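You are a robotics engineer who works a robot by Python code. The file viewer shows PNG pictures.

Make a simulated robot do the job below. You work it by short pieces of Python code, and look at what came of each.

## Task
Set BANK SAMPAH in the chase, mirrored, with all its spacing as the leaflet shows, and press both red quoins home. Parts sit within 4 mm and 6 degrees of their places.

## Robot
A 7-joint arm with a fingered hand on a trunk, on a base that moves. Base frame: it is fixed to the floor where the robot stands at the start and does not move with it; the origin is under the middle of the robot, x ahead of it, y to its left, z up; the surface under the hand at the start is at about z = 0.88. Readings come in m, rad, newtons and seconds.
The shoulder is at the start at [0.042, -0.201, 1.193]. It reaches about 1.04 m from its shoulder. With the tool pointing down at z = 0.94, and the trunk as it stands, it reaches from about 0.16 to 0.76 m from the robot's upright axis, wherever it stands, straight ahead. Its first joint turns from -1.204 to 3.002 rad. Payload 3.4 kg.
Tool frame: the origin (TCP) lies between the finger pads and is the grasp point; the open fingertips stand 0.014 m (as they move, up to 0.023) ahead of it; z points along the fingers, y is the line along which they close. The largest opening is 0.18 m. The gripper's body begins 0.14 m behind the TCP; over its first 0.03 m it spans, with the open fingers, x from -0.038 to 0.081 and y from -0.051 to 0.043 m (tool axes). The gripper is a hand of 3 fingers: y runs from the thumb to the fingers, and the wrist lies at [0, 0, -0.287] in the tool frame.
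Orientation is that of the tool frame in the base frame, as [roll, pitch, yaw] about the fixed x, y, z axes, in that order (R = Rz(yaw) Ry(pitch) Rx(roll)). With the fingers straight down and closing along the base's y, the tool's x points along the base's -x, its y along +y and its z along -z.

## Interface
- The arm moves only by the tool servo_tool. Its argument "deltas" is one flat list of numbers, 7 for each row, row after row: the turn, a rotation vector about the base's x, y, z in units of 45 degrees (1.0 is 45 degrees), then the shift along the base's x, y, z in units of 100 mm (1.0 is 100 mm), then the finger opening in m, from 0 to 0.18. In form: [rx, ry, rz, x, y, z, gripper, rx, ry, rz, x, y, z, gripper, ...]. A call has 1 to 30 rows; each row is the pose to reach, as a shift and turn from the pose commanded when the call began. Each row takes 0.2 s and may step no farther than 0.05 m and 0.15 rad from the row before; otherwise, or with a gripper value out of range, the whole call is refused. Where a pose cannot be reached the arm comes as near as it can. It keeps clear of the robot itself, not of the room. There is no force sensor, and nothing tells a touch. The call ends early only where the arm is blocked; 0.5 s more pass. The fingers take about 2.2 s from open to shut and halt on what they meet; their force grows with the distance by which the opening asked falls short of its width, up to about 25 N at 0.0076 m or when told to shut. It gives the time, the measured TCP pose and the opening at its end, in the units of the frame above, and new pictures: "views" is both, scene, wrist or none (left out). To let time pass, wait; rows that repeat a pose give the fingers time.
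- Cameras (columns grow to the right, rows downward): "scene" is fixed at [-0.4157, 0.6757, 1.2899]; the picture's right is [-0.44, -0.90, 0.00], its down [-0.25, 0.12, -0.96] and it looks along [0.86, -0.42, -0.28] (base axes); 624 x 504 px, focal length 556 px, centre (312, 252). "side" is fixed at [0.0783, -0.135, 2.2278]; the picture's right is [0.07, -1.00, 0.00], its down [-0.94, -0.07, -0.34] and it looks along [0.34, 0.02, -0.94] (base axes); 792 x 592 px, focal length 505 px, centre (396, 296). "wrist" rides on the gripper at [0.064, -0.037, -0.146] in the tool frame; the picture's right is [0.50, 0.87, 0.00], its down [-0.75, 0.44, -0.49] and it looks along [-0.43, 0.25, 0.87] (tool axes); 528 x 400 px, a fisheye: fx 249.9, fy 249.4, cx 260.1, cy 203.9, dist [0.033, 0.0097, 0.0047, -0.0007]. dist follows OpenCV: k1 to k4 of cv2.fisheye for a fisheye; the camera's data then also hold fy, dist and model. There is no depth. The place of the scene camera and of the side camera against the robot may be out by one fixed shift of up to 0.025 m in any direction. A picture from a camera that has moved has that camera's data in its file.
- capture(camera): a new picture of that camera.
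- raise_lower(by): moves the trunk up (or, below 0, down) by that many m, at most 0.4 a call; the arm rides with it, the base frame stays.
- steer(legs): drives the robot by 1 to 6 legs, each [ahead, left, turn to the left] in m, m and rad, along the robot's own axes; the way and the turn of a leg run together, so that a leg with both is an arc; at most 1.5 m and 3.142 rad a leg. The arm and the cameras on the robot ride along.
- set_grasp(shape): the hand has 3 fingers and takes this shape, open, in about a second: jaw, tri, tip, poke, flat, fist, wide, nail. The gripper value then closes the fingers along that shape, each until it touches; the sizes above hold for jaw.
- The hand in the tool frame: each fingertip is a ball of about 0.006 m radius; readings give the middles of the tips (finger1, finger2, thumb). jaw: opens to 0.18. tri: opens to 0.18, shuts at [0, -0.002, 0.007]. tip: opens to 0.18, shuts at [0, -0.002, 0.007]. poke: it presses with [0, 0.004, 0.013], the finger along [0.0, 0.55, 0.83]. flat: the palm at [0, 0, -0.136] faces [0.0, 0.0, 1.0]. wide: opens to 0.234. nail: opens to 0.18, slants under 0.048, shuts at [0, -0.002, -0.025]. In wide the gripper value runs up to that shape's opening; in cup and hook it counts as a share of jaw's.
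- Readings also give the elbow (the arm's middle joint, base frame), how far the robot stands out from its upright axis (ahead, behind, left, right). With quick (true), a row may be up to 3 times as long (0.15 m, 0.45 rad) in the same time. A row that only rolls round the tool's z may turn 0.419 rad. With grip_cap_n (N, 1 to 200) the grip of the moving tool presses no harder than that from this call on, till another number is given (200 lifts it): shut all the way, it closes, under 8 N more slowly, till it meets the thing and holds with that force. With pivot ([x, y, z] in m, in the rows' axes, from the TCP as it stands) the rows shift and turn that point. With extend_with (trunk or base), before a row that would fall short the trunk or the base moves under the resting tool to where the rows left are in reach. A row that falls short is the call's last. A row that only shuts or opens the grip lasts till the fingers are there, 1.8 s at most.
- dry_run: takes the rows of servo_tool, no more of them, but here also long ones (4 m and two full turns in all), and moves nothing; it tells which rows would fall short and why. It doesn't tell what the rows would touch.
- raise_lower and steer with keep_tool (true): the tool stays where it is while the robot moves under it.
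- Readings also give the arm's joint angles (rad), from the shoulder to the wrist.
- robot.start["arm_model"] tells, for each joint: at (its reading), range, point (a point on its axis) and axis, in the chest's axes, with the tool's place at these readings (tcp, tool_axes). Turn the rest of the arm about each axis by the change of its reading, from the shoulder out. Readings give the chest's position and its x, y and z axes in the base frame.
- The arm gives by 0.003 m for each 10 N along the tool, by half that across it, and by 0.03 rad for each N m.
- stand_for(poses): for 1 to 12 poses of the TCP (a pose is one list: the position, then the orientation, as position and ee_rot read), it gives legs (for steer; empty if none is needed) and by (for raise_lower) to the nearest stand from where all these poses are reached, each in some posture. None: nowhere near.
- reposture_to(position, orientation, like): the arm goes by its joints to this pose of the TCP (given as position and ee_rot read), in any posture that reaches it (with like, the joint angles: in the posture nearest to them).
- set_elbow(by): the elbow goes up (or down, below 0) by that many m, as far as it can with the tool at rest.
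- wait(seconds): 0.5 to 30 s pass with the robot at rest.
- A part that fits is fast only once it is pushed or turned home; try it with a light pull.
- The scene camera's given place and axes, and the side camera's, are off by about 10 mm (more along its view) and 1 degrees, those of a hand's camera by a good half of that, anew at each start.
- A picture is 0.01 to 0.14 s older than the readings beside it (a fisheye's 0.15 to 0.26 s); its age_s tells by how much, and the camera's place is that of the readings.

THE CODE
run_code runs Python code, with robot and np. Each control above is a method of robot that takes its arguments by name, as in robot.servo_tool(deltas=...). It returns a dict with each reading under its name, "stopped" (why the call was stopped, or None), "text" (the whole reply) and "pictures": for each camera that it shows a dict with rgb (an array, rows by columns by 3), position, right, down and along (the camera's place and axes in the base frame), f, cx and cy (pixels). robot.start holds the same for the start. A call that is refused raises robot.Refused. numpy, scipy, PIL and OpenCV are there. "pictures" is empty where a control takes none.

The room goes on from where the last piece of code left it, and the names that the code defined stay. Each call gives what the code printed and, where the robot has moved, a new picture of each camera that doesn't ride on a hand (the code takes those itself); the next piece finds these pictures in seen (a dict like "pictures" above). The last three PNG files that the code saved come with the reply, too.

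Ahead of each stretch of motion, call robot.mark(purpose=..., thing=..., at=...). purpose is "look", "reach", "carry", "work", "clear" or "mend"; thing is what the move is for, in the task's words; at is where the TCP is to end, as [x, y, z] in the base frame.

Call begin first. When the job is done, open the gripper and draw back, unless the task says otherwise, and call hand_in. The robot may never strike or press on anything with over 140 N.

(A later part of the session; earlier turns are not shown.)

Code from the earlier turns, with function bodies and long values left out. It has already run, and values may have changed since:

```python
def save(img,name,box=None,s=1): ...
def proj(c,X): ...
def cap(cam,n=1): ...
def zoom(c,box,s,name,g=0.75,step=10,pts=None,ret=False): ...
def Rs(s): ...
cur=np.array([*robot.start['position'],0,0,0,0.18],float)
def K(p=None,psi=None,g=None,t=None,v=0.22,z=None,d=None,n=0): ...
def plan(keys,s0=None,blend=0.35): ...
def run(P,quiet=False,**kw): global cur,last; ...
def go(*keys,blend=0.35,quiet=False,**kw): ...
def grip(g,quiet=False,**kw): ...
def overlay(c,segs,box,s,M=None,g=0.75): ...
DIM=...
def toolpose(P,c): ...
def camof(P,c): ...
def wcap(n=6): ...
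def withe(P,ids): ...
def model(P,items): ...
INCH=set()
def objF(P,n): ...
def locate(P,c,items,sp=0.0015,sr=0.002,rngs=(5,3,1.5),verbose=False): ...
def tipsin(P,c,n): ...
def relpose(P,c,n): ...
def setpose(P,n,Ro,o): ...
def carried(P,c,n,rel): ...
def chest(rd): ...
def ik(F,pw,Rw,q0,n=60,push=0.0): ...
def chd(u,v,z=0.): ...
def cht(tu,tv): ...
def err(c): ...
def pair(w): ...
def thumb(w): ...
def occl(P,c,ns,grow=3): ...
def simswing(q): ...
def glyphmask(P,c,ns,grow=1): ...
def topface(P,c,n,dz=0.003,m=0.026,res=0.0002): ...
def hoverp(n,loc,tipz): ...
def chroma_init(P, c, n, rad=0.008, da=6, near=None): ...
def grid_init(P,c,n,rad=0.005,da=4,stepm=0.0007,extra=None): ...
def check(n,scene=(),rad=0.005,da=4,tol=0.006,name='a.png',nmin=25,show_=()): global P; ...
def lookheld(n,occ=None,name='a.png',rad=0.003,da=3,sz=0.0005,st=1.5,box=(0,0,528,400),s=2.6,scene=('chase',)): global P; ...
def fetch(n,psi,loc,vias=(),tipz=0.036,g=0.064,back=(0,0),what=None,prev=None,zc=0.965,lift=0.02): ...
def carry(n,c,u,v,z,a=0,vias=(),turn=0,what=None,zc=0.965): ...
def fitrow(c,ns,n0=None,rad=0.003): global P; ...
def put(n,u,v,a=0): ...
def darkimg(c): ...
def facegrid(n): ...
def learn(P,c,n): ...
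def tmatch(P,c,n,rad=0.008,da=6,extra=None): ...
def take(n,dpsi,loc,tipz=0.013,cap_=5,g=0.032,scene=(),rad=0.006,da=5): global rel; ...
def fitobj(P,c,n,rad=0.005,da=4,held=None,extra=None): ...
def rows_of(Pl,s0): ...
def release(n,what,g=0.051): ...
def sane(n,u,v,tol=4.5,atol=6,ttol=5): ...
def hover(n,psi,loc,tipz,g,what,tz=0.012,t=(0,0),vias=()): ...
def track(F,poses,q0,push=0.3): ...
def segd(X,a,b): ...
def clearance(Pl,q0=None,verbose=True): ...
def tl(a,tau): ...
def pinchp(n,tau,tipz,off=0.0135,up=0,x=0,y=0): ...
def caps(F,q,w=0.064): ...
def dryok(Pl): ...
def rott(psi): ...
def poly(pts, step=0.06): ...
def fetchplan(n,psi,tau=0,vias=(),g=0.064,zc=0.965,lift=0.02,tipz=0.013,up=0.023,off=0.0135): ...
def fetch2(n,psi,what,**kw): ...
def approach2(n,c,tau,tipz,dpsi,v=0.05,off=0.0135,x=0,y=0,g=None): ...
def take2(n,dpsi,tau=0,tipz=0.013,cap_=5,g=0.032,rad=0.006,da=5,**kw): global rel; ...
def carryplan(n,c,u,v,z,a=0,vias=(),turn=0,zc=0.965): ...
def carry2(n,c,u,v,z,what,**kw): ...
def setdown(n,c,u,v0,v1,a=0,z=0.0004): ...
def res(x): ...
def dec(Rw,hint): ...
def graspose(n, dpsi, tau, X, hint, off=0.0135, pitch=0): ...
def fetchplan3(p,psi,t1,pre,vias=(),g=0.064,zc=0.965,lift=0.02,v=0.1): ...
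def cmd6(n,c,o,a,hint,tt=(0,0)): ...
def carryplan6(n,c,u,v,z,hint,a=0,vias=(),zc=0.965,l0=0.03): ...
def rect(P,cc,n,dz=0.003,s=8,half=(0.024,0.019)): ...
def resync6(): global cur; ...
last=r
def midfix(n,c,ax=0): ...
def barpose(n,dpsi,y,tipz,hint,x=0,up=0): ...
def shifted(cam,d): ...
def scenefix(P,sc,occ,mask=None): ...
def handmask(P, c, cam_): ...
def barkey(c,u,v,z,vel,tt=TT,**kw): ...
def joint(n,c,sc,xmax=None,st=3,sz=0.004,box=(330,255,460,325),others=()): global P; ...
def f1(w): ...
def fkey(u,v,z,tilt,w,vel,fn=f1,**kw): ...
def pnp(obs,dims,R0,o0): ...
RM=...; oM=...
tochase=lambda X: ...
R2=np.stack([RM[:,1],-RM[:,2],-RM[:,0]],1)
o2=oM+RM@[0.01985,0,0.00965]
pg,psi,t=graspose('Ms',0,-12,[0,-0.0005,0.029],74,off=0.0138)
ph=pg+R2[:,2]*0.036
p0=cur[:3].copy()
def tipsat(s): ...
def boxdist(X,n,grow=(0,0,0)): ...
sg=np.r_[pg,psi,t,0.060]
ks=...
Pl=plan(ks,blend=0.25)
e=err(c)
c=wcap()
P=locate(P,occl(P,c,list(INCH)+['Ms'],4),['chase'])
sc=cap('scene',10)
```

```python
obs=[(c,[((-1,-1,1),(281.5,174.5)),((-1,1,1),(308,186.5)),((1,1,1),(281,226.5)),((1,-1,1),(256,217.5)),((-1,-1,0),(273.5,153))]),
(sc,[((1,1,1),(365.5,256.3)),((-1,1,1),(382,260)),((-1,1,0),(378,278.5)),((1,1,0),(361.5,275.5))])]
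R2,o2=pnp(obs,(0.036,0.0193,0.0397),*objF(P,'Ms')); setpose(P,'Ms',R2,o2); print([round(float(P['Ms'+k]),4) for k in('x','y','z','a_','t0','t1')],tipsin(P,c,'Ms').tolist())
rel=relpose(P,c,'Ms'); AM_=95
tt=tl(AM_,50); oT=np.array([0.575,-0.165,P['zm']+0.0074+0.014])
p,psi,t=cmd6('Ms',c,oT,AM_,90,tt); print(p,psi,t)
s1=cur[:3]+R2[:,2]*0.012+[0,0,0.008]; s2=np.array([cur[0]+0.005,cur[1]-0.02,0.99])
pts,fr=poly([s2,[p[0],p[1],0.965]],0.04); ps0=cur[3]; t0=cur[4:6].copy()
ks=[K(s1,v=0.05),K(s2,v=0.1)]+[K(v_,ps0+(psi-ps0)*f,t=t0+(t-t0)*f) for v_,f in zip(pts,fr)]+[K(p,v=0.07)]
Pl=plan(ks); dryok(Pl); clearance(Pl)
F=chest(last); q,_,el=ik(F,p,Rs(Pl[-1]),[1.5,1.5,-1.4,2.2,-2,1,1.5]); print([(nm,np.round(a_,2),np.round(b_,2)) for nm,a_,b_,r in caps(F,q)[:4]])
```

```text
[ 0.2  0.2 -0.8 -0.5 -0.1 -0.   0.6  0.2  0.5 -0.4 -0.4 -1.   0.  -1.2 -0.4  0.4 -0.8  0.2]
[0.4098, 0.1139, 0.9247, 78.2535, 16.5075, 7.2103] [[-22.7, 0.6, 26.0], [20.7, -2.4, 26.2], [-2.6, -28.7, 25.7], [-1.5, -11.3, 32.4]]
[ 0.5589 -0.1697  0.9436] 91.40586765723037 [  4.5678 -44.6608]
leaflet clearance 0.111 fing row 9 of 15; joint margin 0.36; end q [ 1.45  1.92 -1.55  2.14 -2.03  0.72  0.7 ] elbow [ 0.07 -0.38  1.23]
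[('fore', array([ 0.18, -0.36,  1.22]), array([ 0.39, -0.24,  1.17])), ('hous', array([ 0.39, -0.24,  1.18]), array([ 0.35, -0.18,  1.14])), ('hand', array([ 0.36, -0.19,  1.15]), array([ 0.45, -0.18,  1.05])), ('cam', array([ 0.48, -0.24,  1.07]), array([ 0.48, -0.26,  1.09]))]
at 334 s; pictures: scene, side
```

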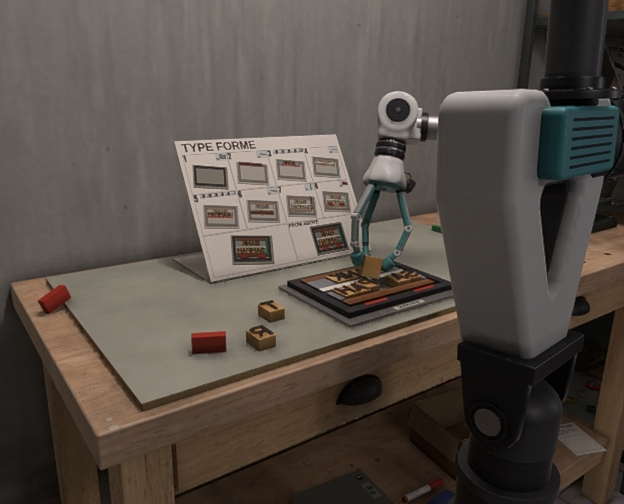

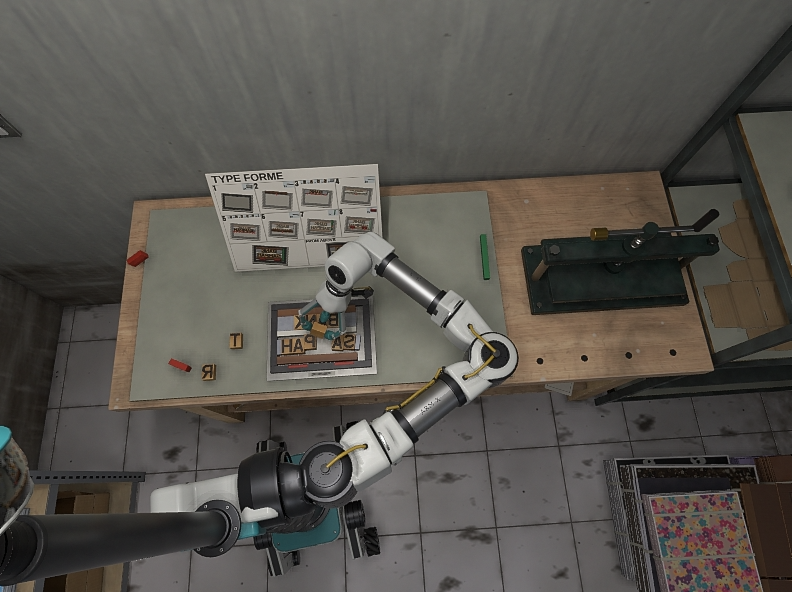

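```python
robot.mark(purpose='mend',thing='sort M',at=(p-[0.012,0,0.028]).tolist()); run(Pl)
c=wcap(); P=withe(P,[c['id']]); carried(P,c,'Ms',rel); sd=cap('side',8); sc=cap('scene',8)
save(overlay(camof(P,c),model(P,['Ms'])[0],(180,100,360,260),6),'a.png')
uv=np.round(proj(camof(P,sd),objF(P,'Ms')[1])).astype(int); save(overlay(camof(P,sd),model(P,['Ms'])[0],(uv[0]-30,uv[1]-30,uv[0]+30,uv[1]+30),12),'b.png')
zoom(sd,(260,290,390,385),9,'c.png')
```

```text
t 337.9 pos [ 0.5589 -0.171   0.9439] err mm [-0.  -1.3  0.3] rot err deg [-0.15  0.13 -0.01] w 0.036 stop None
   tips [[0.022, 0.0099, 0.0073], [-0.0222, 0.009, 0.0072], [0.0005, -0.019, 0.0052]] q [1.449, 1.922, -1.524, 2.162, -2.028, 0.747, 0.707]
view 96 [[-0.0, -1.3, 0.3, -2.7, 2.3, -0.1], [-2.2, -1.1, 0.2, -3.5, 3.5, -2.1]]
at 340 s; pictures: scene, side, a.png, b.png, c.png
```

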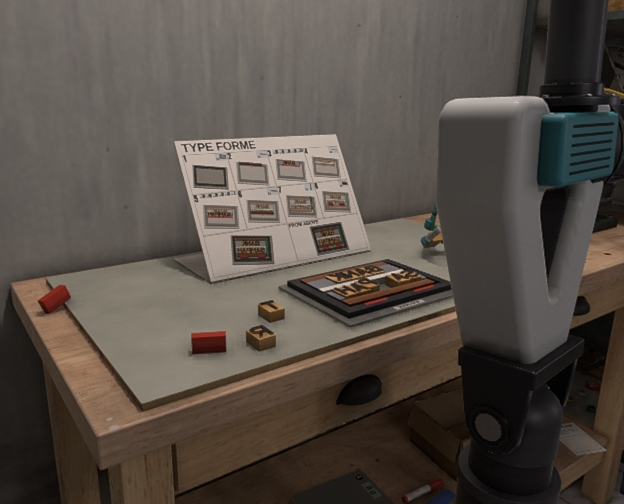

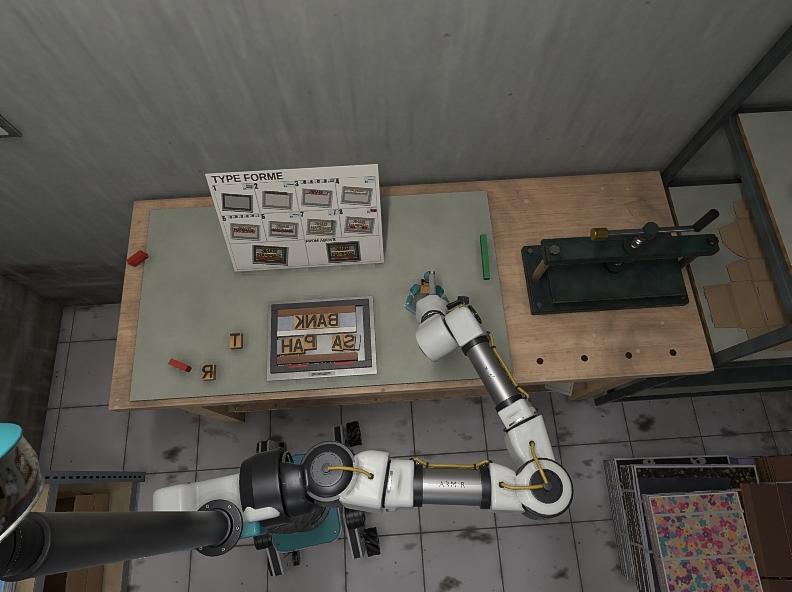

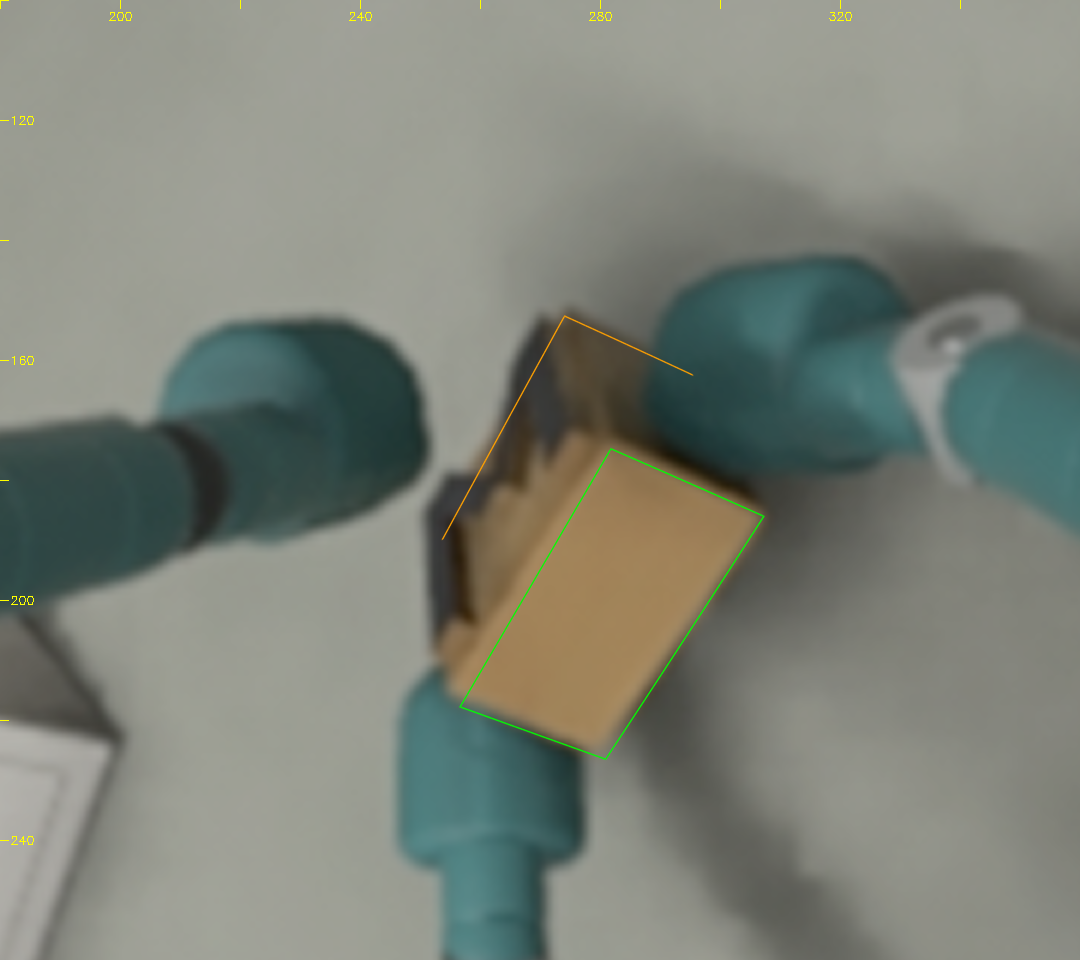

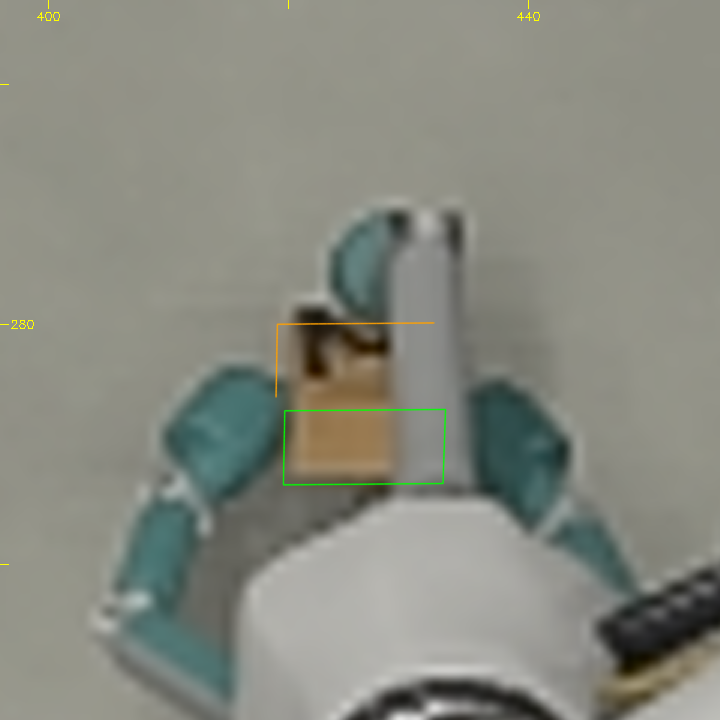

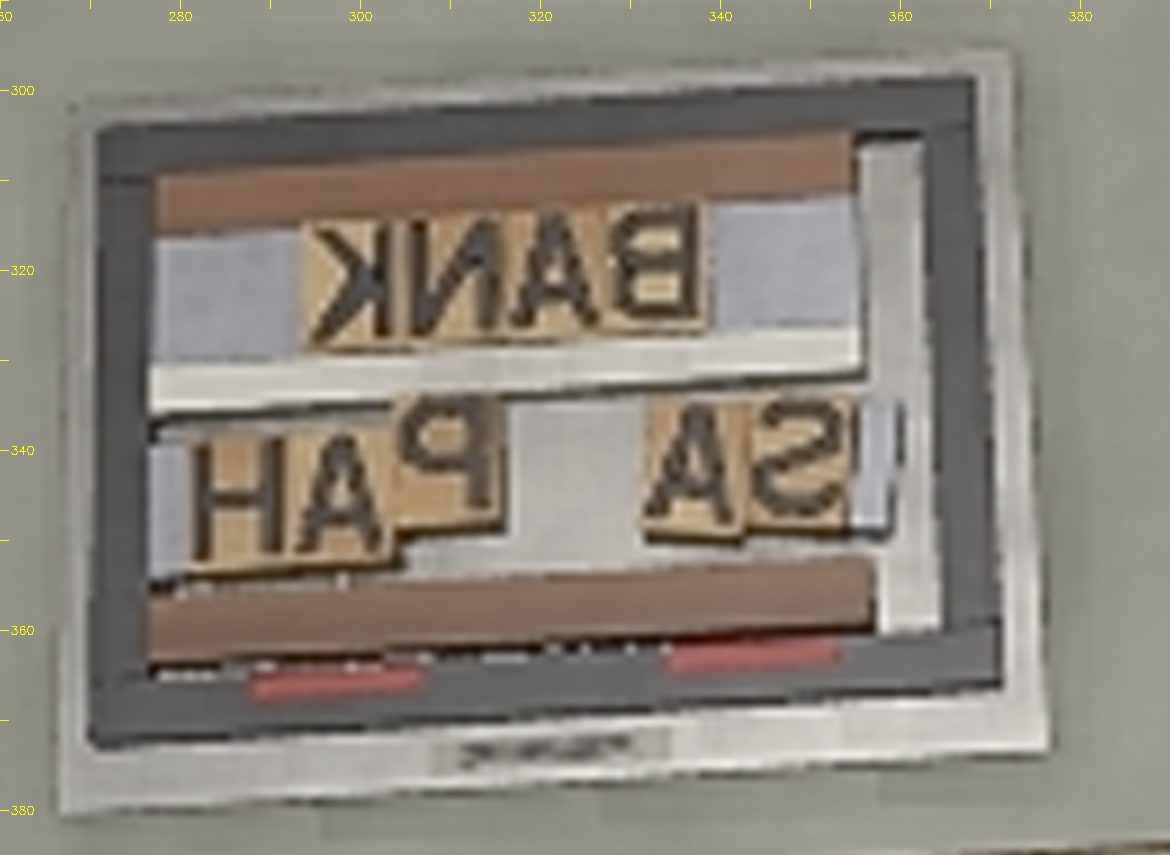

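```python
R,p_=toolpose(P,c); T=np.array(c['rd']['fingertips'])@R.T+p_; pin=T[:2].mean(0); h0=pin[2]-P['zm']; print(h0,T)
dv=np.array([np.cos(np.radians(AM_+90)),np.sin(np.radians(AM_+90)),0]); p0=cur[:3].copy(); ks=[]
for ph_ in (40,30,20,10,3):
    f=np.radians(ph_); hh=0.026*np.sin(f)+0.0105*np.cos(f); xx=0.026*np.cos(f)-0.0105*np.sin(f)-0.0132
    ks.append(K(p0+dv*xx*0.9+[0,0,hh-h0],v=0.03 if ph_==40 else 0.02))
go(*ks,blend=0.2)
c=wcap(); P=withe(P,[c['id']])
for k in('z','t0','t1'): P.pop('M'+k,None)
R,p_=toolpose(P,c); T=np.array(c['rd']['fingertips'])@R.T+p_; pin=T[:2].mean(0); P['Mx'],P['My']=(pin-dv*0.006)[:2]; P['Ma_']=AM_-90
Q,M_,med=fitobj(P,c,'M',0.006,5,held=(0.001,5)); print(len(M_),med,[round(float(Q['M'+k]),4) for k in ('x','y','a_','t0','t1')],tipsin(Q,c,'M').tolist())
save(overlay(camof(Q,c),model(Q,['M'])[0],(180,100,360,260),6,M_),'a.png')
```

```text
0.03818530360448069 [[ 0.5568 -0.1918  0.9307]
 [ 0.5554 -0.1477  0.9337]
 [ 0.575  -0.1706  0.9536]]
t 344.4 pos [ 0.5479 -0.1695  0.9175] err mm [-0.   1.1  0.2] rot err deg [-0.15  0.13 -0.01] w 0.0353 stop None
   tips [[0.0206, 0.0089, 0.0069], [-0.0222, 0.009, 0.0072], [0.0005, -0.019, 0.0052]] q [1.429, 1.927, -1.581, 2.183, -2.115, 0.696, 0.775]
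view 97 [[-0.0, 1.1, 0.2, -2.7, 2.3, -0.1], [-1.3, 0.3, -0.2, -1.1, 4.3, -1.0]]
  glyph match 0.82 31 0.16024480714848338 [0.5562, -0.1673, 1.1904, 1.4344, -1.6844] [[-9.8, -22.3, 12.1], [-10.7, 20.4, 13.1], [9.0, -2.4, 32.9], [-8.4, -2.0, 23.8]]
at 345 s; pictures: scene, side, a.png
```

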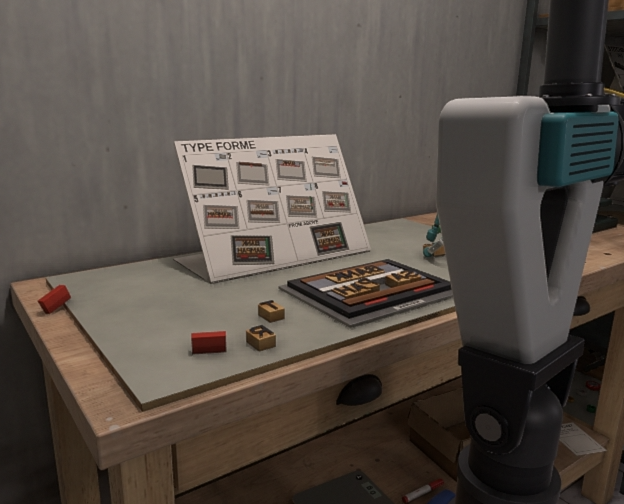

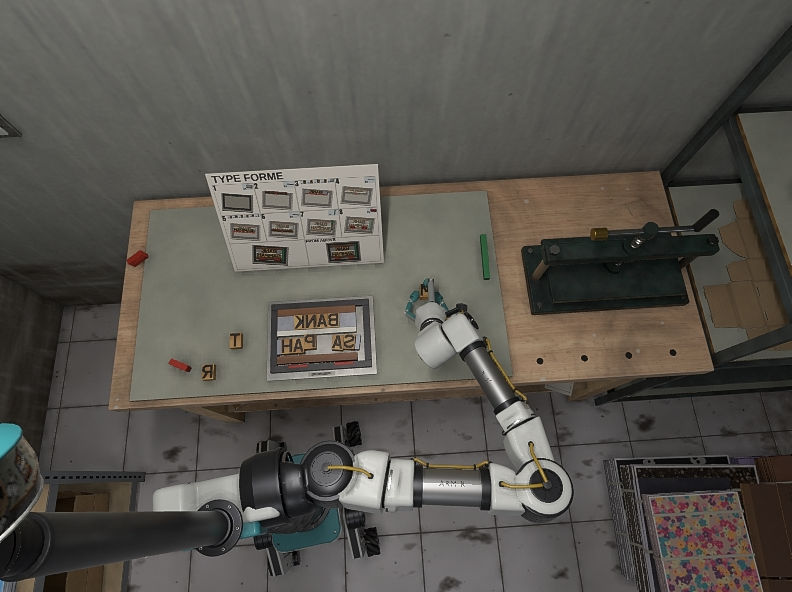

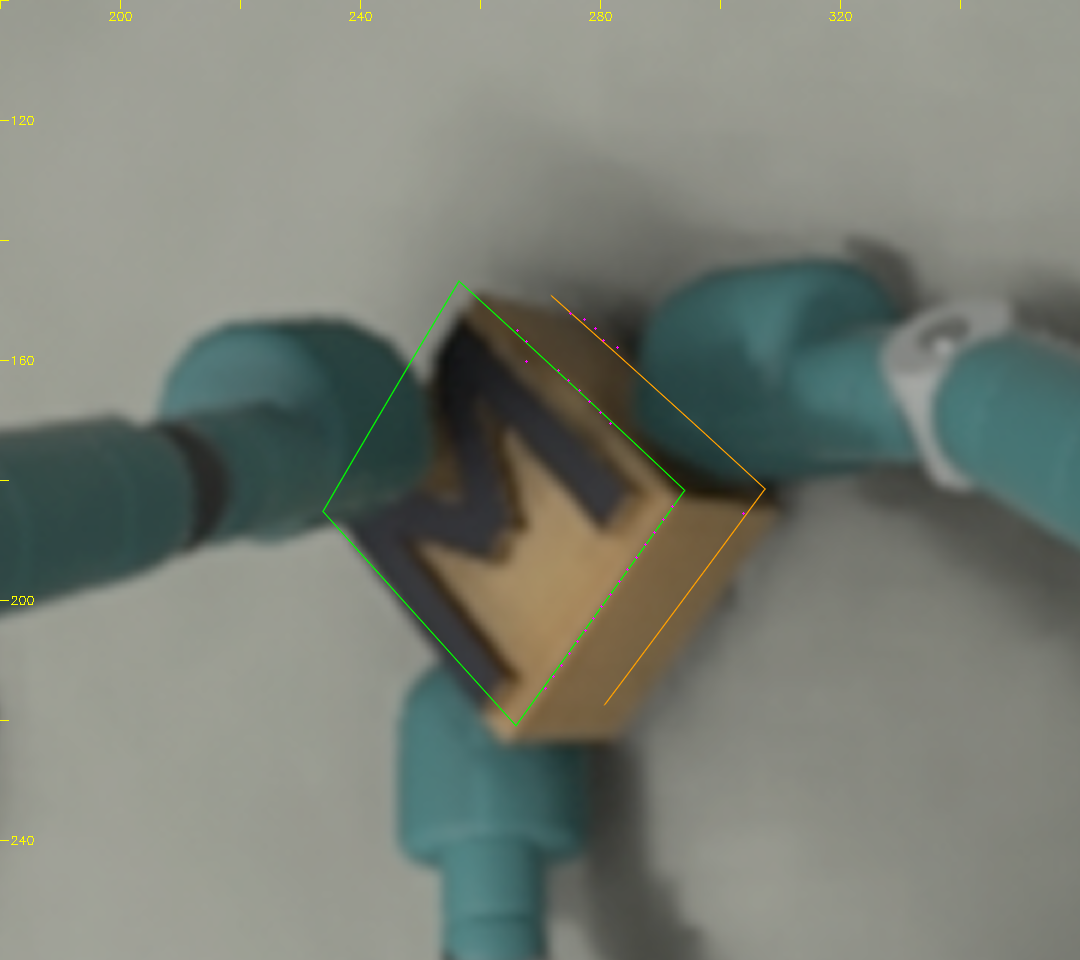

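```python
import inspect
print(cur, P.get('M*'), INCH if not isinstance(INCH,dict) else list(INCH))
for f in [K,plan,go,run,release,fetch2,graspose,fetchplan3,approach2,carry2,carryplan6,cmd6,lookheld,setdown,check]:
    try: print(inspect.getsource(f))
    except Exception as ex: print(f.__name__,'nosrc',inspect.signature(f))
c=wcap()
save(c['rgb'],'w.png') if False else None
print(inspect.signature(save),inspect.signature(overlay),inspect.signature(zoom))
```

```text
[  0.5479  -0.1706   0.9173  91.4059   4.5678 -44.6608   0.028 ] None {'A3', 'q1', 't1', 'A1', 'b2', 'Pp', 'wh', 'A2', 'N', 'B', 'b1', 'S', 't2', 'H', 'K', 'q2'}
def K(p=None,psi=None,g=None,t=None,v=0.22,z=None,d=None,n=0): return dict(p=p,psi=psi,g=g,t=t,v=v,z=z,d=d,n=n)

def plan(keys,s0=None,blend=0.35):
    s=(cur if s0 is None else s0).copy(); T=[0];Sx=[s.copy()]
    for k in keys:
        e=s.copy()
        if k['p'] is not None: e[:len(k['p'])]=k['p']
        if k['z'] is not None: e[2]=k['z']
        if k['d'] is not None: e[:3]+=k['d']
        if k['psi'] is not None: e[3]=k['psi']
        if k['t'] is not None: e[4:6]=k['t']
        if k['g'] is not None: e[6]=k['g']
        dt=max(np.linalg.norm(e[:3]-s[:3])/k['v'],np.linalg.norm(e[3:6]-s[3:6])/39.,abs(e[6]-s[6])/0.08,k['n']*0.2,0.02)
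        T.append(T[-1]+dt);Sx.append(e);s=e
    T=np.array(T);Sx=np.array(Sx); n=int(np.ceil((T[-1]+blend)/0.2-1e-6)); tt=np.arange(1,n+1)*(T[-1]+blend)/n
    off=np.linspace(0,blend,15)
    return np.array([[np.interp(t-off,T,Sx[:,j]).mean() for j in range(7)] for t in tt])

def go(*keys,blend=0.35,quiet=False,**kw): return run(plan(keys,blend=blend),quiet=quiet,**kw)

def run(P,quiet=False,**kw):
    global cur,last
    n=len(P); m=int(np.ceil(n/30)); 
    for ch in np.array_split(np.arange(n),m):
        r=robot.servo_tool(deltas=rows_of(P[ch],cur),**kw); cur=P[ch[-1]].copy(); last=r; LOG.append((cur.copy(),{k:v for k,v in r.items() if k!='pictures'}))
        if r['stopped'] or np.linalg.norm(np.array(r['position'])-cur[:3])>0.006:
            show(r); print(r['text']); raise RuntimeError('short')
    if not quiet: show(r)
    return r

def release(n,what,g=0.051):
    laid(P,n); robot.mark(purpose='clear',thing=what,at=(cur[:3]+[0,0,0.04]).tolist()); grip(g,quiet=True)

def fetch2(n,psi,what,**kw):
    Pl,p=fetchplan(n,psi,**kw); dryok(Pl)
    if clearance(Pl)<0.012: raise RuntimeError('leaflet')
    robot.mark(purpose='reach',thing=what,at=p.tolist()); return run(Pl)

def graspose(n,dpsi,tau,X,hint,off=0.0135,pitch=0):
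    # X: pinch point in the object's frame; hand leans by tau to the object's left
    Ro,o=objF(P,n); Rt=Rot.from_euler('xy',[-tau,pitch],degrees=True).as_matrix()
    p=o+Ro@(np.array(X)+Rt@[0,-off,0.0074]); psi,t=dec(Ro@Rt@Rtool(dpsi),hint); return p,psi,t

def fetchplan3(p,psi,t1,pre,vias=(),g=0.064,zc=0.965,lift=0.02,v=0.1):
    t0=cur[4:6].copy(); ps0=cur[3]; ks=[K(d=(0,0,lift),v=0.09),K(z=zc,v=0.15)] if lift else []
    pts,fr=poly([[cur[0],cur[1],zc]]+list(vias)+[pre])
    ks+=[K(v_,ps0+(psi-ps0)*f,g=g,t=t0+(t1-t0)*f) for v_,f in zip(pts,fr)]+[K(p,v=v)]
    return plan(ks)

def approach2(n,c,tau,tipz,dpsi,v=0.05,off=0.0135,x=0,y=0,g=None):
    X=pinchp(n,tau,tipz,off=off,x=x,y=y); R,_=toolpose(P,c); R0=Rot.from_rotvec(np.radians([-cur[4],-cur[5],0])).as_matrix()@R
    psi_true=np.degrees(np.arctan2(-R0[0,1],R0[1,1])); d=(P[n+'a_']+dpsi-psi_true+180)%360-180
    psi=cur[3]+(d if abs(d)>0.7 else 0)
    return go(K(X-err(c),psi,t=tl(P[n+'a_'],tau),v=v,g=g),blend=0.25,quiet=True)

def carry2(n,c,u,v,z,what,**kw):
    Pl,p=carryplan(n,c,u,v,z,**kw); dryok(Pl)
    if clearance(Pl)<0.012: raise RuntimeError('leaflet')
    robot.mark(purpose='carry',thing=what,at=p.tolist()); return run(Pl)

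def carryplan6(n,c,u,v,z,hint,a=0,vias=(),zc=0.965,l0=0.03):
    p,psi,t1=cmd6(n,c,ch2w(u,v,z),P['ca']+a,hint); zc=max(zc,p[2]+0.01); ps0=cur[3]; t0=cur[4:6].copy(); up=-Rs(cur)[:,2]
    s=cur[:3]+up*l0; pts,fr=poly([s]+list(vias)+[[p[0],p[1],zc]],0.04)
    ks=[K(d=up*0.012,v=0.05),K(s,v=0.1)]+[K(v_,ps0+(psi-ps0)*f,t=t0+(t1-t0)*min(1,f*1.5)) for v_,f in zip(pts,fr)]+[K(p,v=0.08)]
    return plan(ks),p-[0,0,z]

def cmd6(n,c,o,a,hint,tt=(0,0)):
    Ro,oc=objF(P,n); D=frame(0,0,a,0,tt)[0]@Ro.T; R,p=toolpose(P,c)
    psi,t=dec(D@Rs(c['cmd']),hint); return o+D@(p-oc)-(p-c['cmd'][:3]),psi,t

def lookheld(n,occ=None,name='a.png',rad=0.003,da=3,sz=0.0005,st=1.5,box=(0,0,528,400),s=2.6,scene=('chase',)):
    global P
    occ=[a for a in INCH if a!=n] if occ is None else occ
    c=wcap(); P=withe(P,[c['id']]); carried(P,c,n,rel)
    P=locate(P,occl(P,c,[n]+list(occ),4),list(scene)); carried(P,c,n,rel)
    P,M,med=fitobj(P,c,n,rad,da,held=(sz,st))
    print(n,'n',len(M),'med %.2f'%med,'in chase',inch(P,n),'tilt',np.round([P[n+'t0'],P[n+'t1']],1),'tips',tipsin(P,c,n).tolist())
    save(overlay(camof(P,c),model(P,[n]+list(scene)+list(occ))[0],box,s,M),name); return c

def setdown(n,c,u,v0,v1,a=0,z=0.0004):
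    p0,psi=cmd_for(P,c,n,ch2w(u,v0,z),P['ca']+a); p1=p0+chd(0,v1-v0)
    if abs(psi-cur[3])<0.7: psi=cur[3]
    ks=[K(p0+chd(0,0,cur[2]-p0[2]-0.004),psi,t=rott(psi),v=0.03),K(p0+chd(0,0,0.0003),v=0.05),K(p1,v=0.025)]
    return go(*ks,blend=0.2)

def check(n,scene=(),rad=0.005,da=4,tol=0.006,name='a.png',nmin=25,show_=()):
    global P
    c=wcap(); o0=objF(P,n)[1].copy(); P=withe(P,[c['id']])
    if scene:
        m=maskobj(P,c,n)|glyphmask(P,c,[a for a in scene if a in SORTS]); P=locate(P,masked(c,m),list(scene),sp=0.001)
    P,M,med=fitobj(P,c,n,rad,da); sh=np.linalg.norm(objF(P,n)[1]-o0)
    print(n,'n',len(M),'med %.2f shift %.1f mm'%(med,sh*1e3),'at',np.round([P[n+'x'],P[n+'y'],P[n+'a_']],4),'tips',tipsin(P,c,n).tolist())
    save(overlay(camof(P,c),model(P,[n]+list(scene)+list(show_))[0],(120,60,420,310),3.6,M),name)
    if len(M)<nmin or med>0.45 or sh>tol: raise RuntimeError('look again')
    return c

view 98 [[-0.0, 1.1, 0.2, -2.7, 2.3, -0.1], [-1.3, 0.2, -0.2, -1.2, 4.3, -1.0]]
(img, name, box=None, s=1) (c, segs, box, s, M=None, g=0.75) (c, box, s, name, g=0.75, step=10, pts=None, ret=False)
at 347 s; pictures: none, as the robot has not moved
```

```python
print({k:(round(v,4) if isinstance(v,float) else v) for k,v in P.items() if k.startswith('M')})
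save(overlay(camof(P,c),model(P,['M'])[0],(0,0,528,400),2.4),'a.png')
```

```text
{'Mx': np.float64(0.5516), 'My': np.float64(-0.1682), 'Ma_': 5, 'Msx': np.float64(0.5752), 'Msy': np.float64(-0.1675), 'Msz': np.float64(0.9145), 'Msa_': np.float64(94.6436), 'Mst0': np.float64(4.1756), 'Mst1': np.float64(-49.8942)}
at 347 s; pictures: a.png
```

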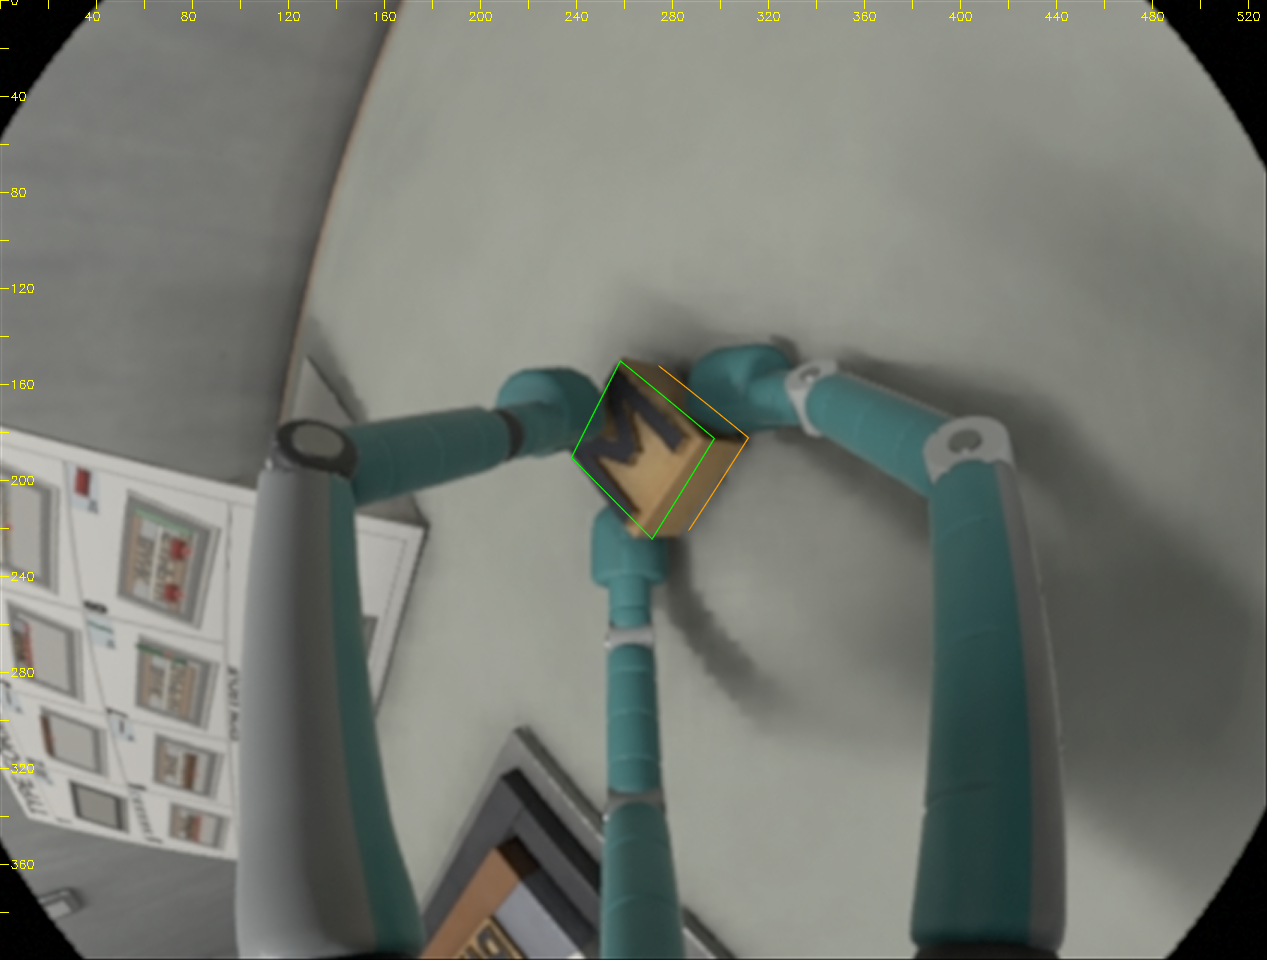

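```python
P['Mx'],P['My'],P['Ma_']=0.5545,-0.1682,4
s1=cur.copy(); s1[6]=0.056; s1[2]+=0.001
print(np.round((tipsat(cur)-[P['Mx'],P['My'],P['zm']])*1e3,1)); print(np.round((tipsat(s1)-[P['Mx'],P['My'],P['zm']])*1e3,1))
ph=pinchp('M',18,0.015,up=0.023); print(ph)
Pl=plan([K(d=(0,0,0.028),v=0.08),K(np.r_[(cur[:2]+ph[:2])/2,0.953],108,t=(cur[4:6]+tl(4,18))/2,g=0.06),K(ph,124,t=tl(4,18),g=0.064)],s0=s1)
for s in Pl: print(np.round(s,3),np.round((tipsat(s)-[P['Mx'],P['My'],P['zm']])*1e3,0).tolist())
dryok(Pl); print(clearance(Pl))
```

```text
[[ -7.6 -19.1  10. ]
 [ -9.3  15.4  11.9]
 [ 12.9  -2.   32.1]]
[[-12.1 -31.2   5.4]
 [-14.8  27.5   8.6]
 [ 22.8  -2.1  42.9]]
[ 0.5552 -0.1787  0.9432]
[  0.548  -0.171   0.922  91.406   4.568 -44.661   0.056] [[-12.0, -31.0, 10.0], [-15.0, 28.0, 13.0], [23.0, -2.0, 47.0]]
[  0.548  -0.171   0.934  91.432   4.55  -44.627   0.056] [[-12.0, -31.0, 21.0], [-15.0, 28.0, 24.0], [23.0, -2.0, 58.0]]
[  0.548  -0.171   0.944  92.743   3.661 -42.912   0.056] [[-12.0, -32.0, 32.0], [-15.0, 27.0, 34.0], [24.0, -1.0, 68.0]]
[  0.549  -0.172   0.948  96.019   1.437 -38.627   0.057] [[-12.0, -35.0, 39.0], [-17.0, 25.0, 36.0], [26.0, -0.0, 70.0]]
[  0.55   -0.173   0.95  100.047  -1.297 -33.36    0.058] [[-11.0, -38.0, 44.0], [-19.0, 22.0, 37.0], [28.0, 2.0, 68.0]]
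[  0.551  -0.174   0.951 104.075  -4.03  -28.092   0.059] [[-9.0, -40.0, 49.0], [-22.0, 19.0, 38.0], [30.0, 3.0, 66.0]]
[  0.552  -0.175   0.952 108.076  -6.772 -22.808   0.06 ] [[-8.0, -43.0, 52.0], [-24.0, 16.0, 38.0], [32.0, 5.0, 63.0]]
[  0.553  -0.176   0.951 112.027  -9.529 -17.495   0.061] [[-6.0, -44.0, 54.0], [-27.0, 13.0, 37.0], [33.0, 6.0, 57.0]]
[  0.553  -0.177   0.948 115.955 -12.293 -12.168   0.062] [[-3.0, -46.0, 54.0], [-29.0, 9.0, 36.0], [33.0, 7.0, 51.0]]
[  0.554  -0.178   0.946 119.882 -15.058  -6.841   0.063] [[0.0, -48.0, 54.0], [-31.0, 6.0, 36.0], [33.0, 7.0, 44.0]]
[  0.555  -0.178   0.944 122.902 -17.183  -2.745   0.064] [[2.0, -49.0, 54.0], [-33.0, 4.0, 36.0], [33.0, 7.0, 38.0]]
[  0.555  -0.179   0.943 124.    -17.956  -1.256   0.064] [[3.0, -49.0, 54.0], [-33.0, 3.0, 36.0], [32.0, 8.0, 36.0]]
leaflet clearance 0.100 fing row 11 of 12; joint margin 0.16; end q [ 1.44  1.33 -1.27  1.68 -1.88  1.84 -0.04] elbow [ 0.28 -0.32  1.19]
0.09971816818791934
at 349 s; pictures: scene, side
```

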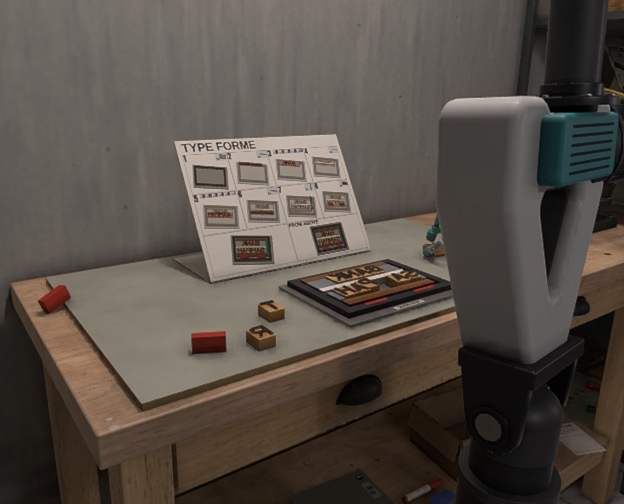

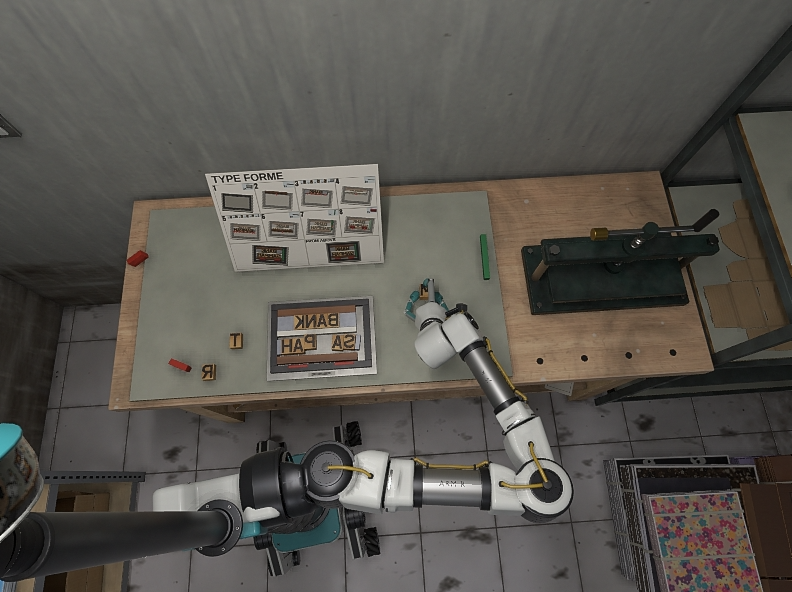

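```python
robot.mark(purpose='mend',thing='M sort',at=ph.tolist())
grip(0.051,quiet=True)
Pl=plan([K(d=(0,0,0.028),v=0.08,g=0.054),K(np.r_[(cur[:2]+ph[:2])/2,0.953],108,t=(cur[4:6]+tl(4,18))/2,g=0.06),K(ph,124,t=tl(4,18),g=0.064)])
run(Pl)
for k in ('Mz','Mt0','Mt1'): P.pop(k,None)
try: c=check('M',(),0.008,8,0.01)
except Exception as ex: print(ex)
```

```text
t 353.8 pos [ 0.5554 -0.1787  0.9429] err mm [ 0.2  0.  -0.3] rot err deg [-0.27 -0.02  0.27] w 0.0637 stop None
   tips [[0.033, 0.0188, 0.0066], [-0.0331, 0.0188, 0.0081], [-0.0003, -0.038, 0.0068]] q [1.478, 1.339, -1.326, 1.695, -1.878, 1.833, -0.028]
view 99 [[0.2, 0.0, -0.3, -4.7, -0.4, 4.7], [-2.7, -1.1, -0.5, -1.5, -0.6, 6.1]]
  glyph match 0.97 M n 55 med 0.41 shift 5.3 mm at [ 0.5493 -0.1688  3.0241] tips [[5.2, -48.6, 54.7], [-29.0, 4.6, 35.5], [36.6, 6.4, 36.7], [4.2, -10.5, 49.2]]
at 354 s; pictures: scene, side, a.png
```

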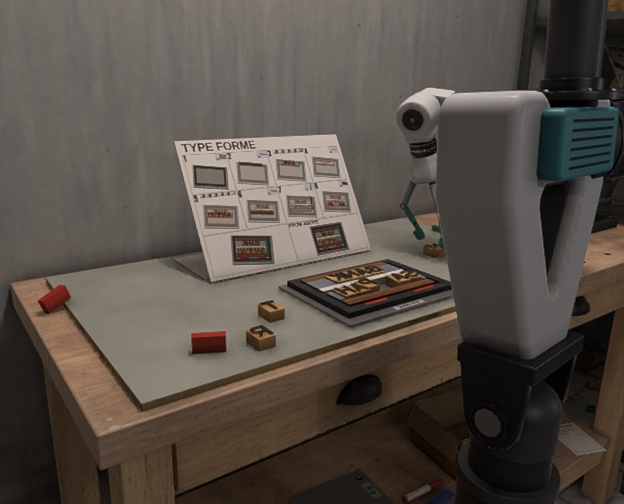

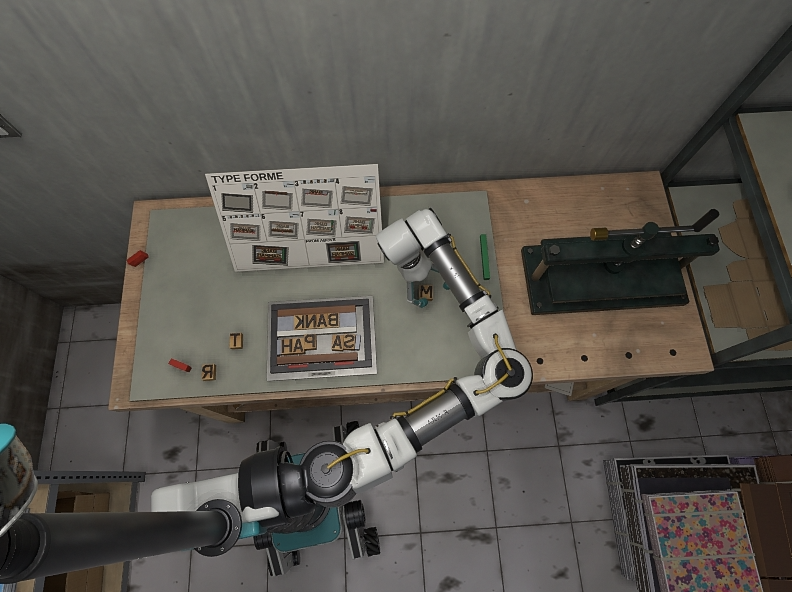

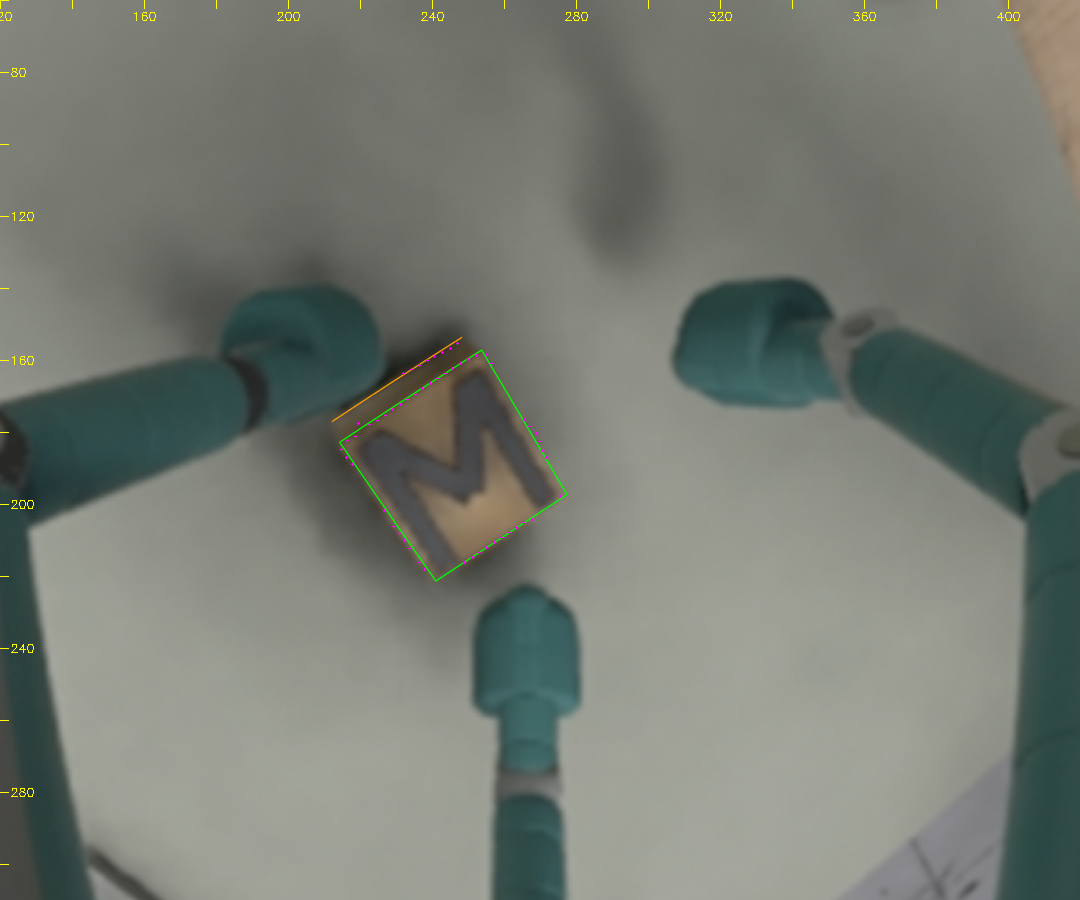

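```python
robot.mark(purpose='mend',thing='M sort',at=pinchp('M',18,0.015).tolist())
approach2('M',c,18,0.0152,120,g=0.06)
c=wcap(); P=withe(P,[c['id']]); print(tipsin(P,c,'M').tolist())
grip(0.032,grip_cap_n=5)
c=check('M',(),0.004,5,0.006)
rel=relpose(P,c,'M')
```

```text
view 100 [[-1.5, 1.9, -0.4, -0.7, 0.3, 6.6], [-2.1, 1.6, -0.9, -2.7, 2.4, 7.2]]
[[-0.5, -45.5, 30.7], [-31.9, 5.2, 14.2], [30.7, 6.5, 14.1], [-0.3, -9.0, 26.3]]
t 356.2 pos [ 0.5496 -0.1771  0.9203] err mm [-1.5  1.9 -0.2] rot err deg [-0.04  0.02  0.38] w 0.0423 stop None
   tips [[0.0155, 0.0087, 0.0053], [-0.0231, 0.0162, 0.0067], [-0.0005, -0.0276, 0.0073]] q [1.438, 1.342, -1.339, 1.707, -1.883, 1.792, 0.014]
view 101 [[-1.5, 1.9, -0.2, -0.7, 0.3, 6.6], [-2.2, 1.6, -0.6, -2.2, 2.0, 7.1]]
  glyph match 0.97 M n 30 med 0.17 shift 3.1 mm at [ 0.5485 -0.1718  5.7979] tips [[-0.3, -24.7, 26.9], [-24.8, 4.3, 16.4], [24.5, 4.0, 15.1], [0.3, -6.1, 26.4]]
at 356 s; pictures: scene, side, a.png
```

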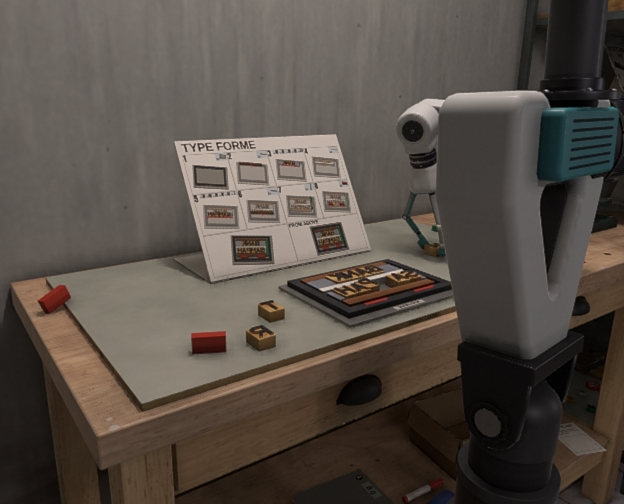

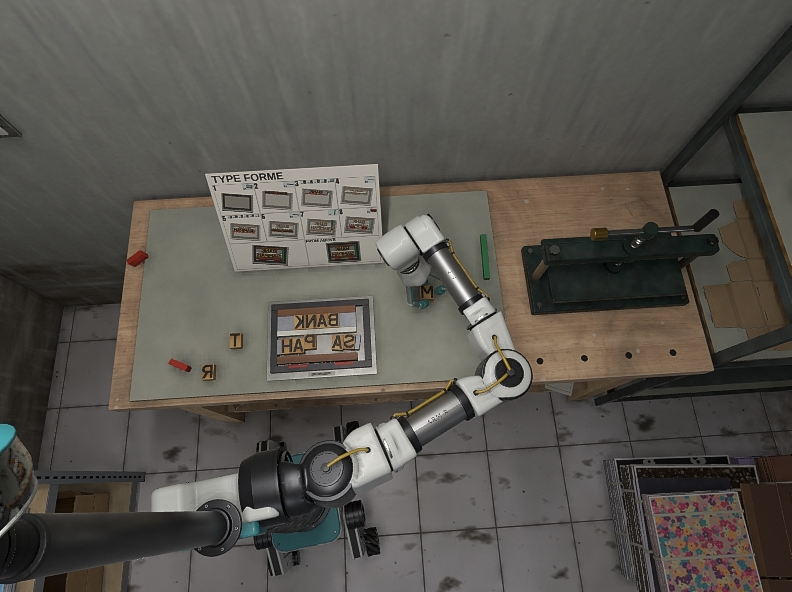

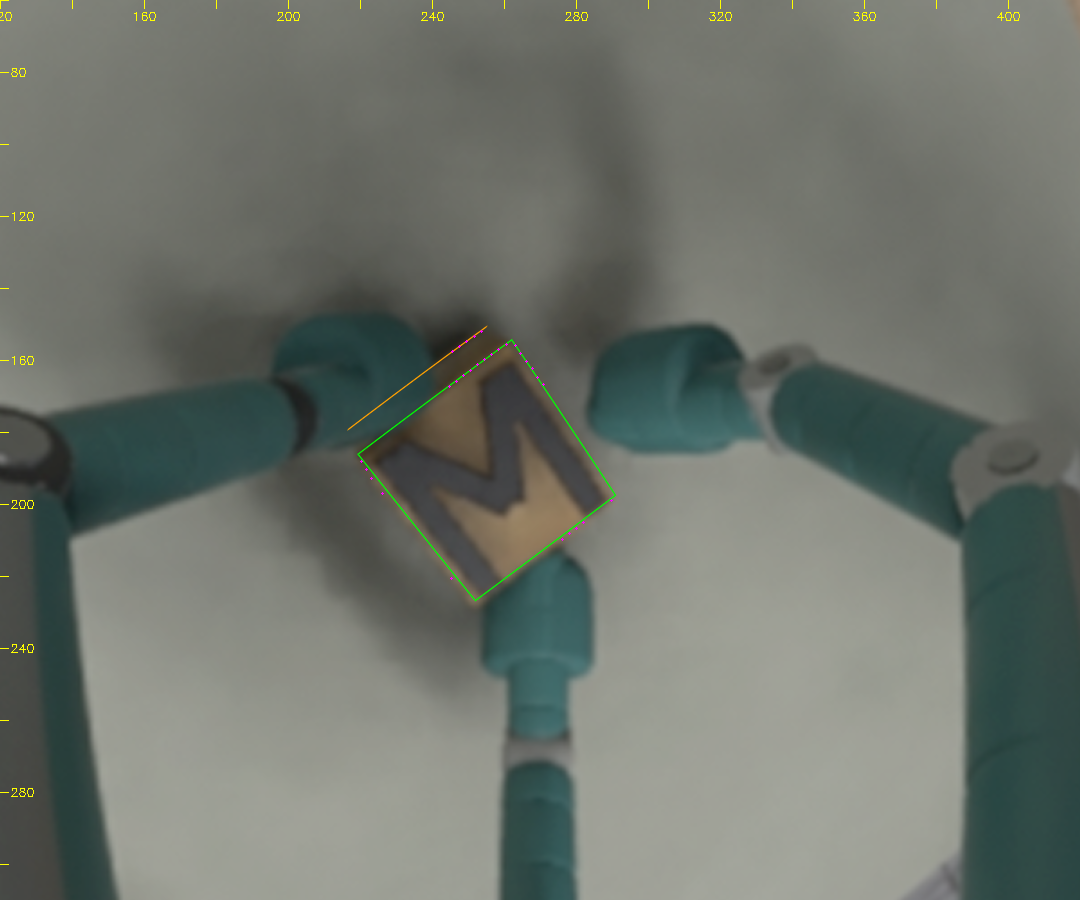

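```python
Pl,p=carryplan('M',c,-0.100,-0.1232,0.030); dryok(Pl); print(clearance(Pl))
robot.mark(purpose='mend',thing='M sort',at=p.tolist()); run(Pl)
c=lookheld('M',st=2.5)
```

```text
leaflet clearance 0.096 fing row 0 of 12; joint margin 0.00; end q [ 1.54  0.84 -1.41  2.11 -1.61  2.    0.91] elbow [ 0.4  -0.18  1.19]
0.09583484216172924
t 359.2 pos [0.388  0.0887 0.9608] err mm [-1.5  1.8  1.5] rot err deg [-0.11  0.11  0.17] w 0.0421 stop None
   tips [[0.0155, 0.0087, 0.0053], [-0.0245, 0.0137, 0.0068], [0.0002, -0.0278, 0.0071]] q [1.78, 0.833, -1.703, 2.112, -1.525, 1.82, 0.927]
view 102 [[-1.5, 1.8, 1.5, -1.9, 1.9, 2.9], [-2.4, 1.8, 1.5, -1.2, 3.1, 4.5]]
n 193 tool err mm/mrad [-2.3  3.2  2.7 -2.9  5.   1.5]
  glyph match 0.96 M n 42 med 0.19 in chase [ -99.7 -119.7   32.7   -2.6] tilt [-0.7 -0.2] tips [[0.2, -26.5, 26.6], [-24.1, 3.9, 15.7], [24.2, 2.9, 15.3], [0.0, -7.9, 26.3]]
at 359 s; pictures: scene, side, a.png
```

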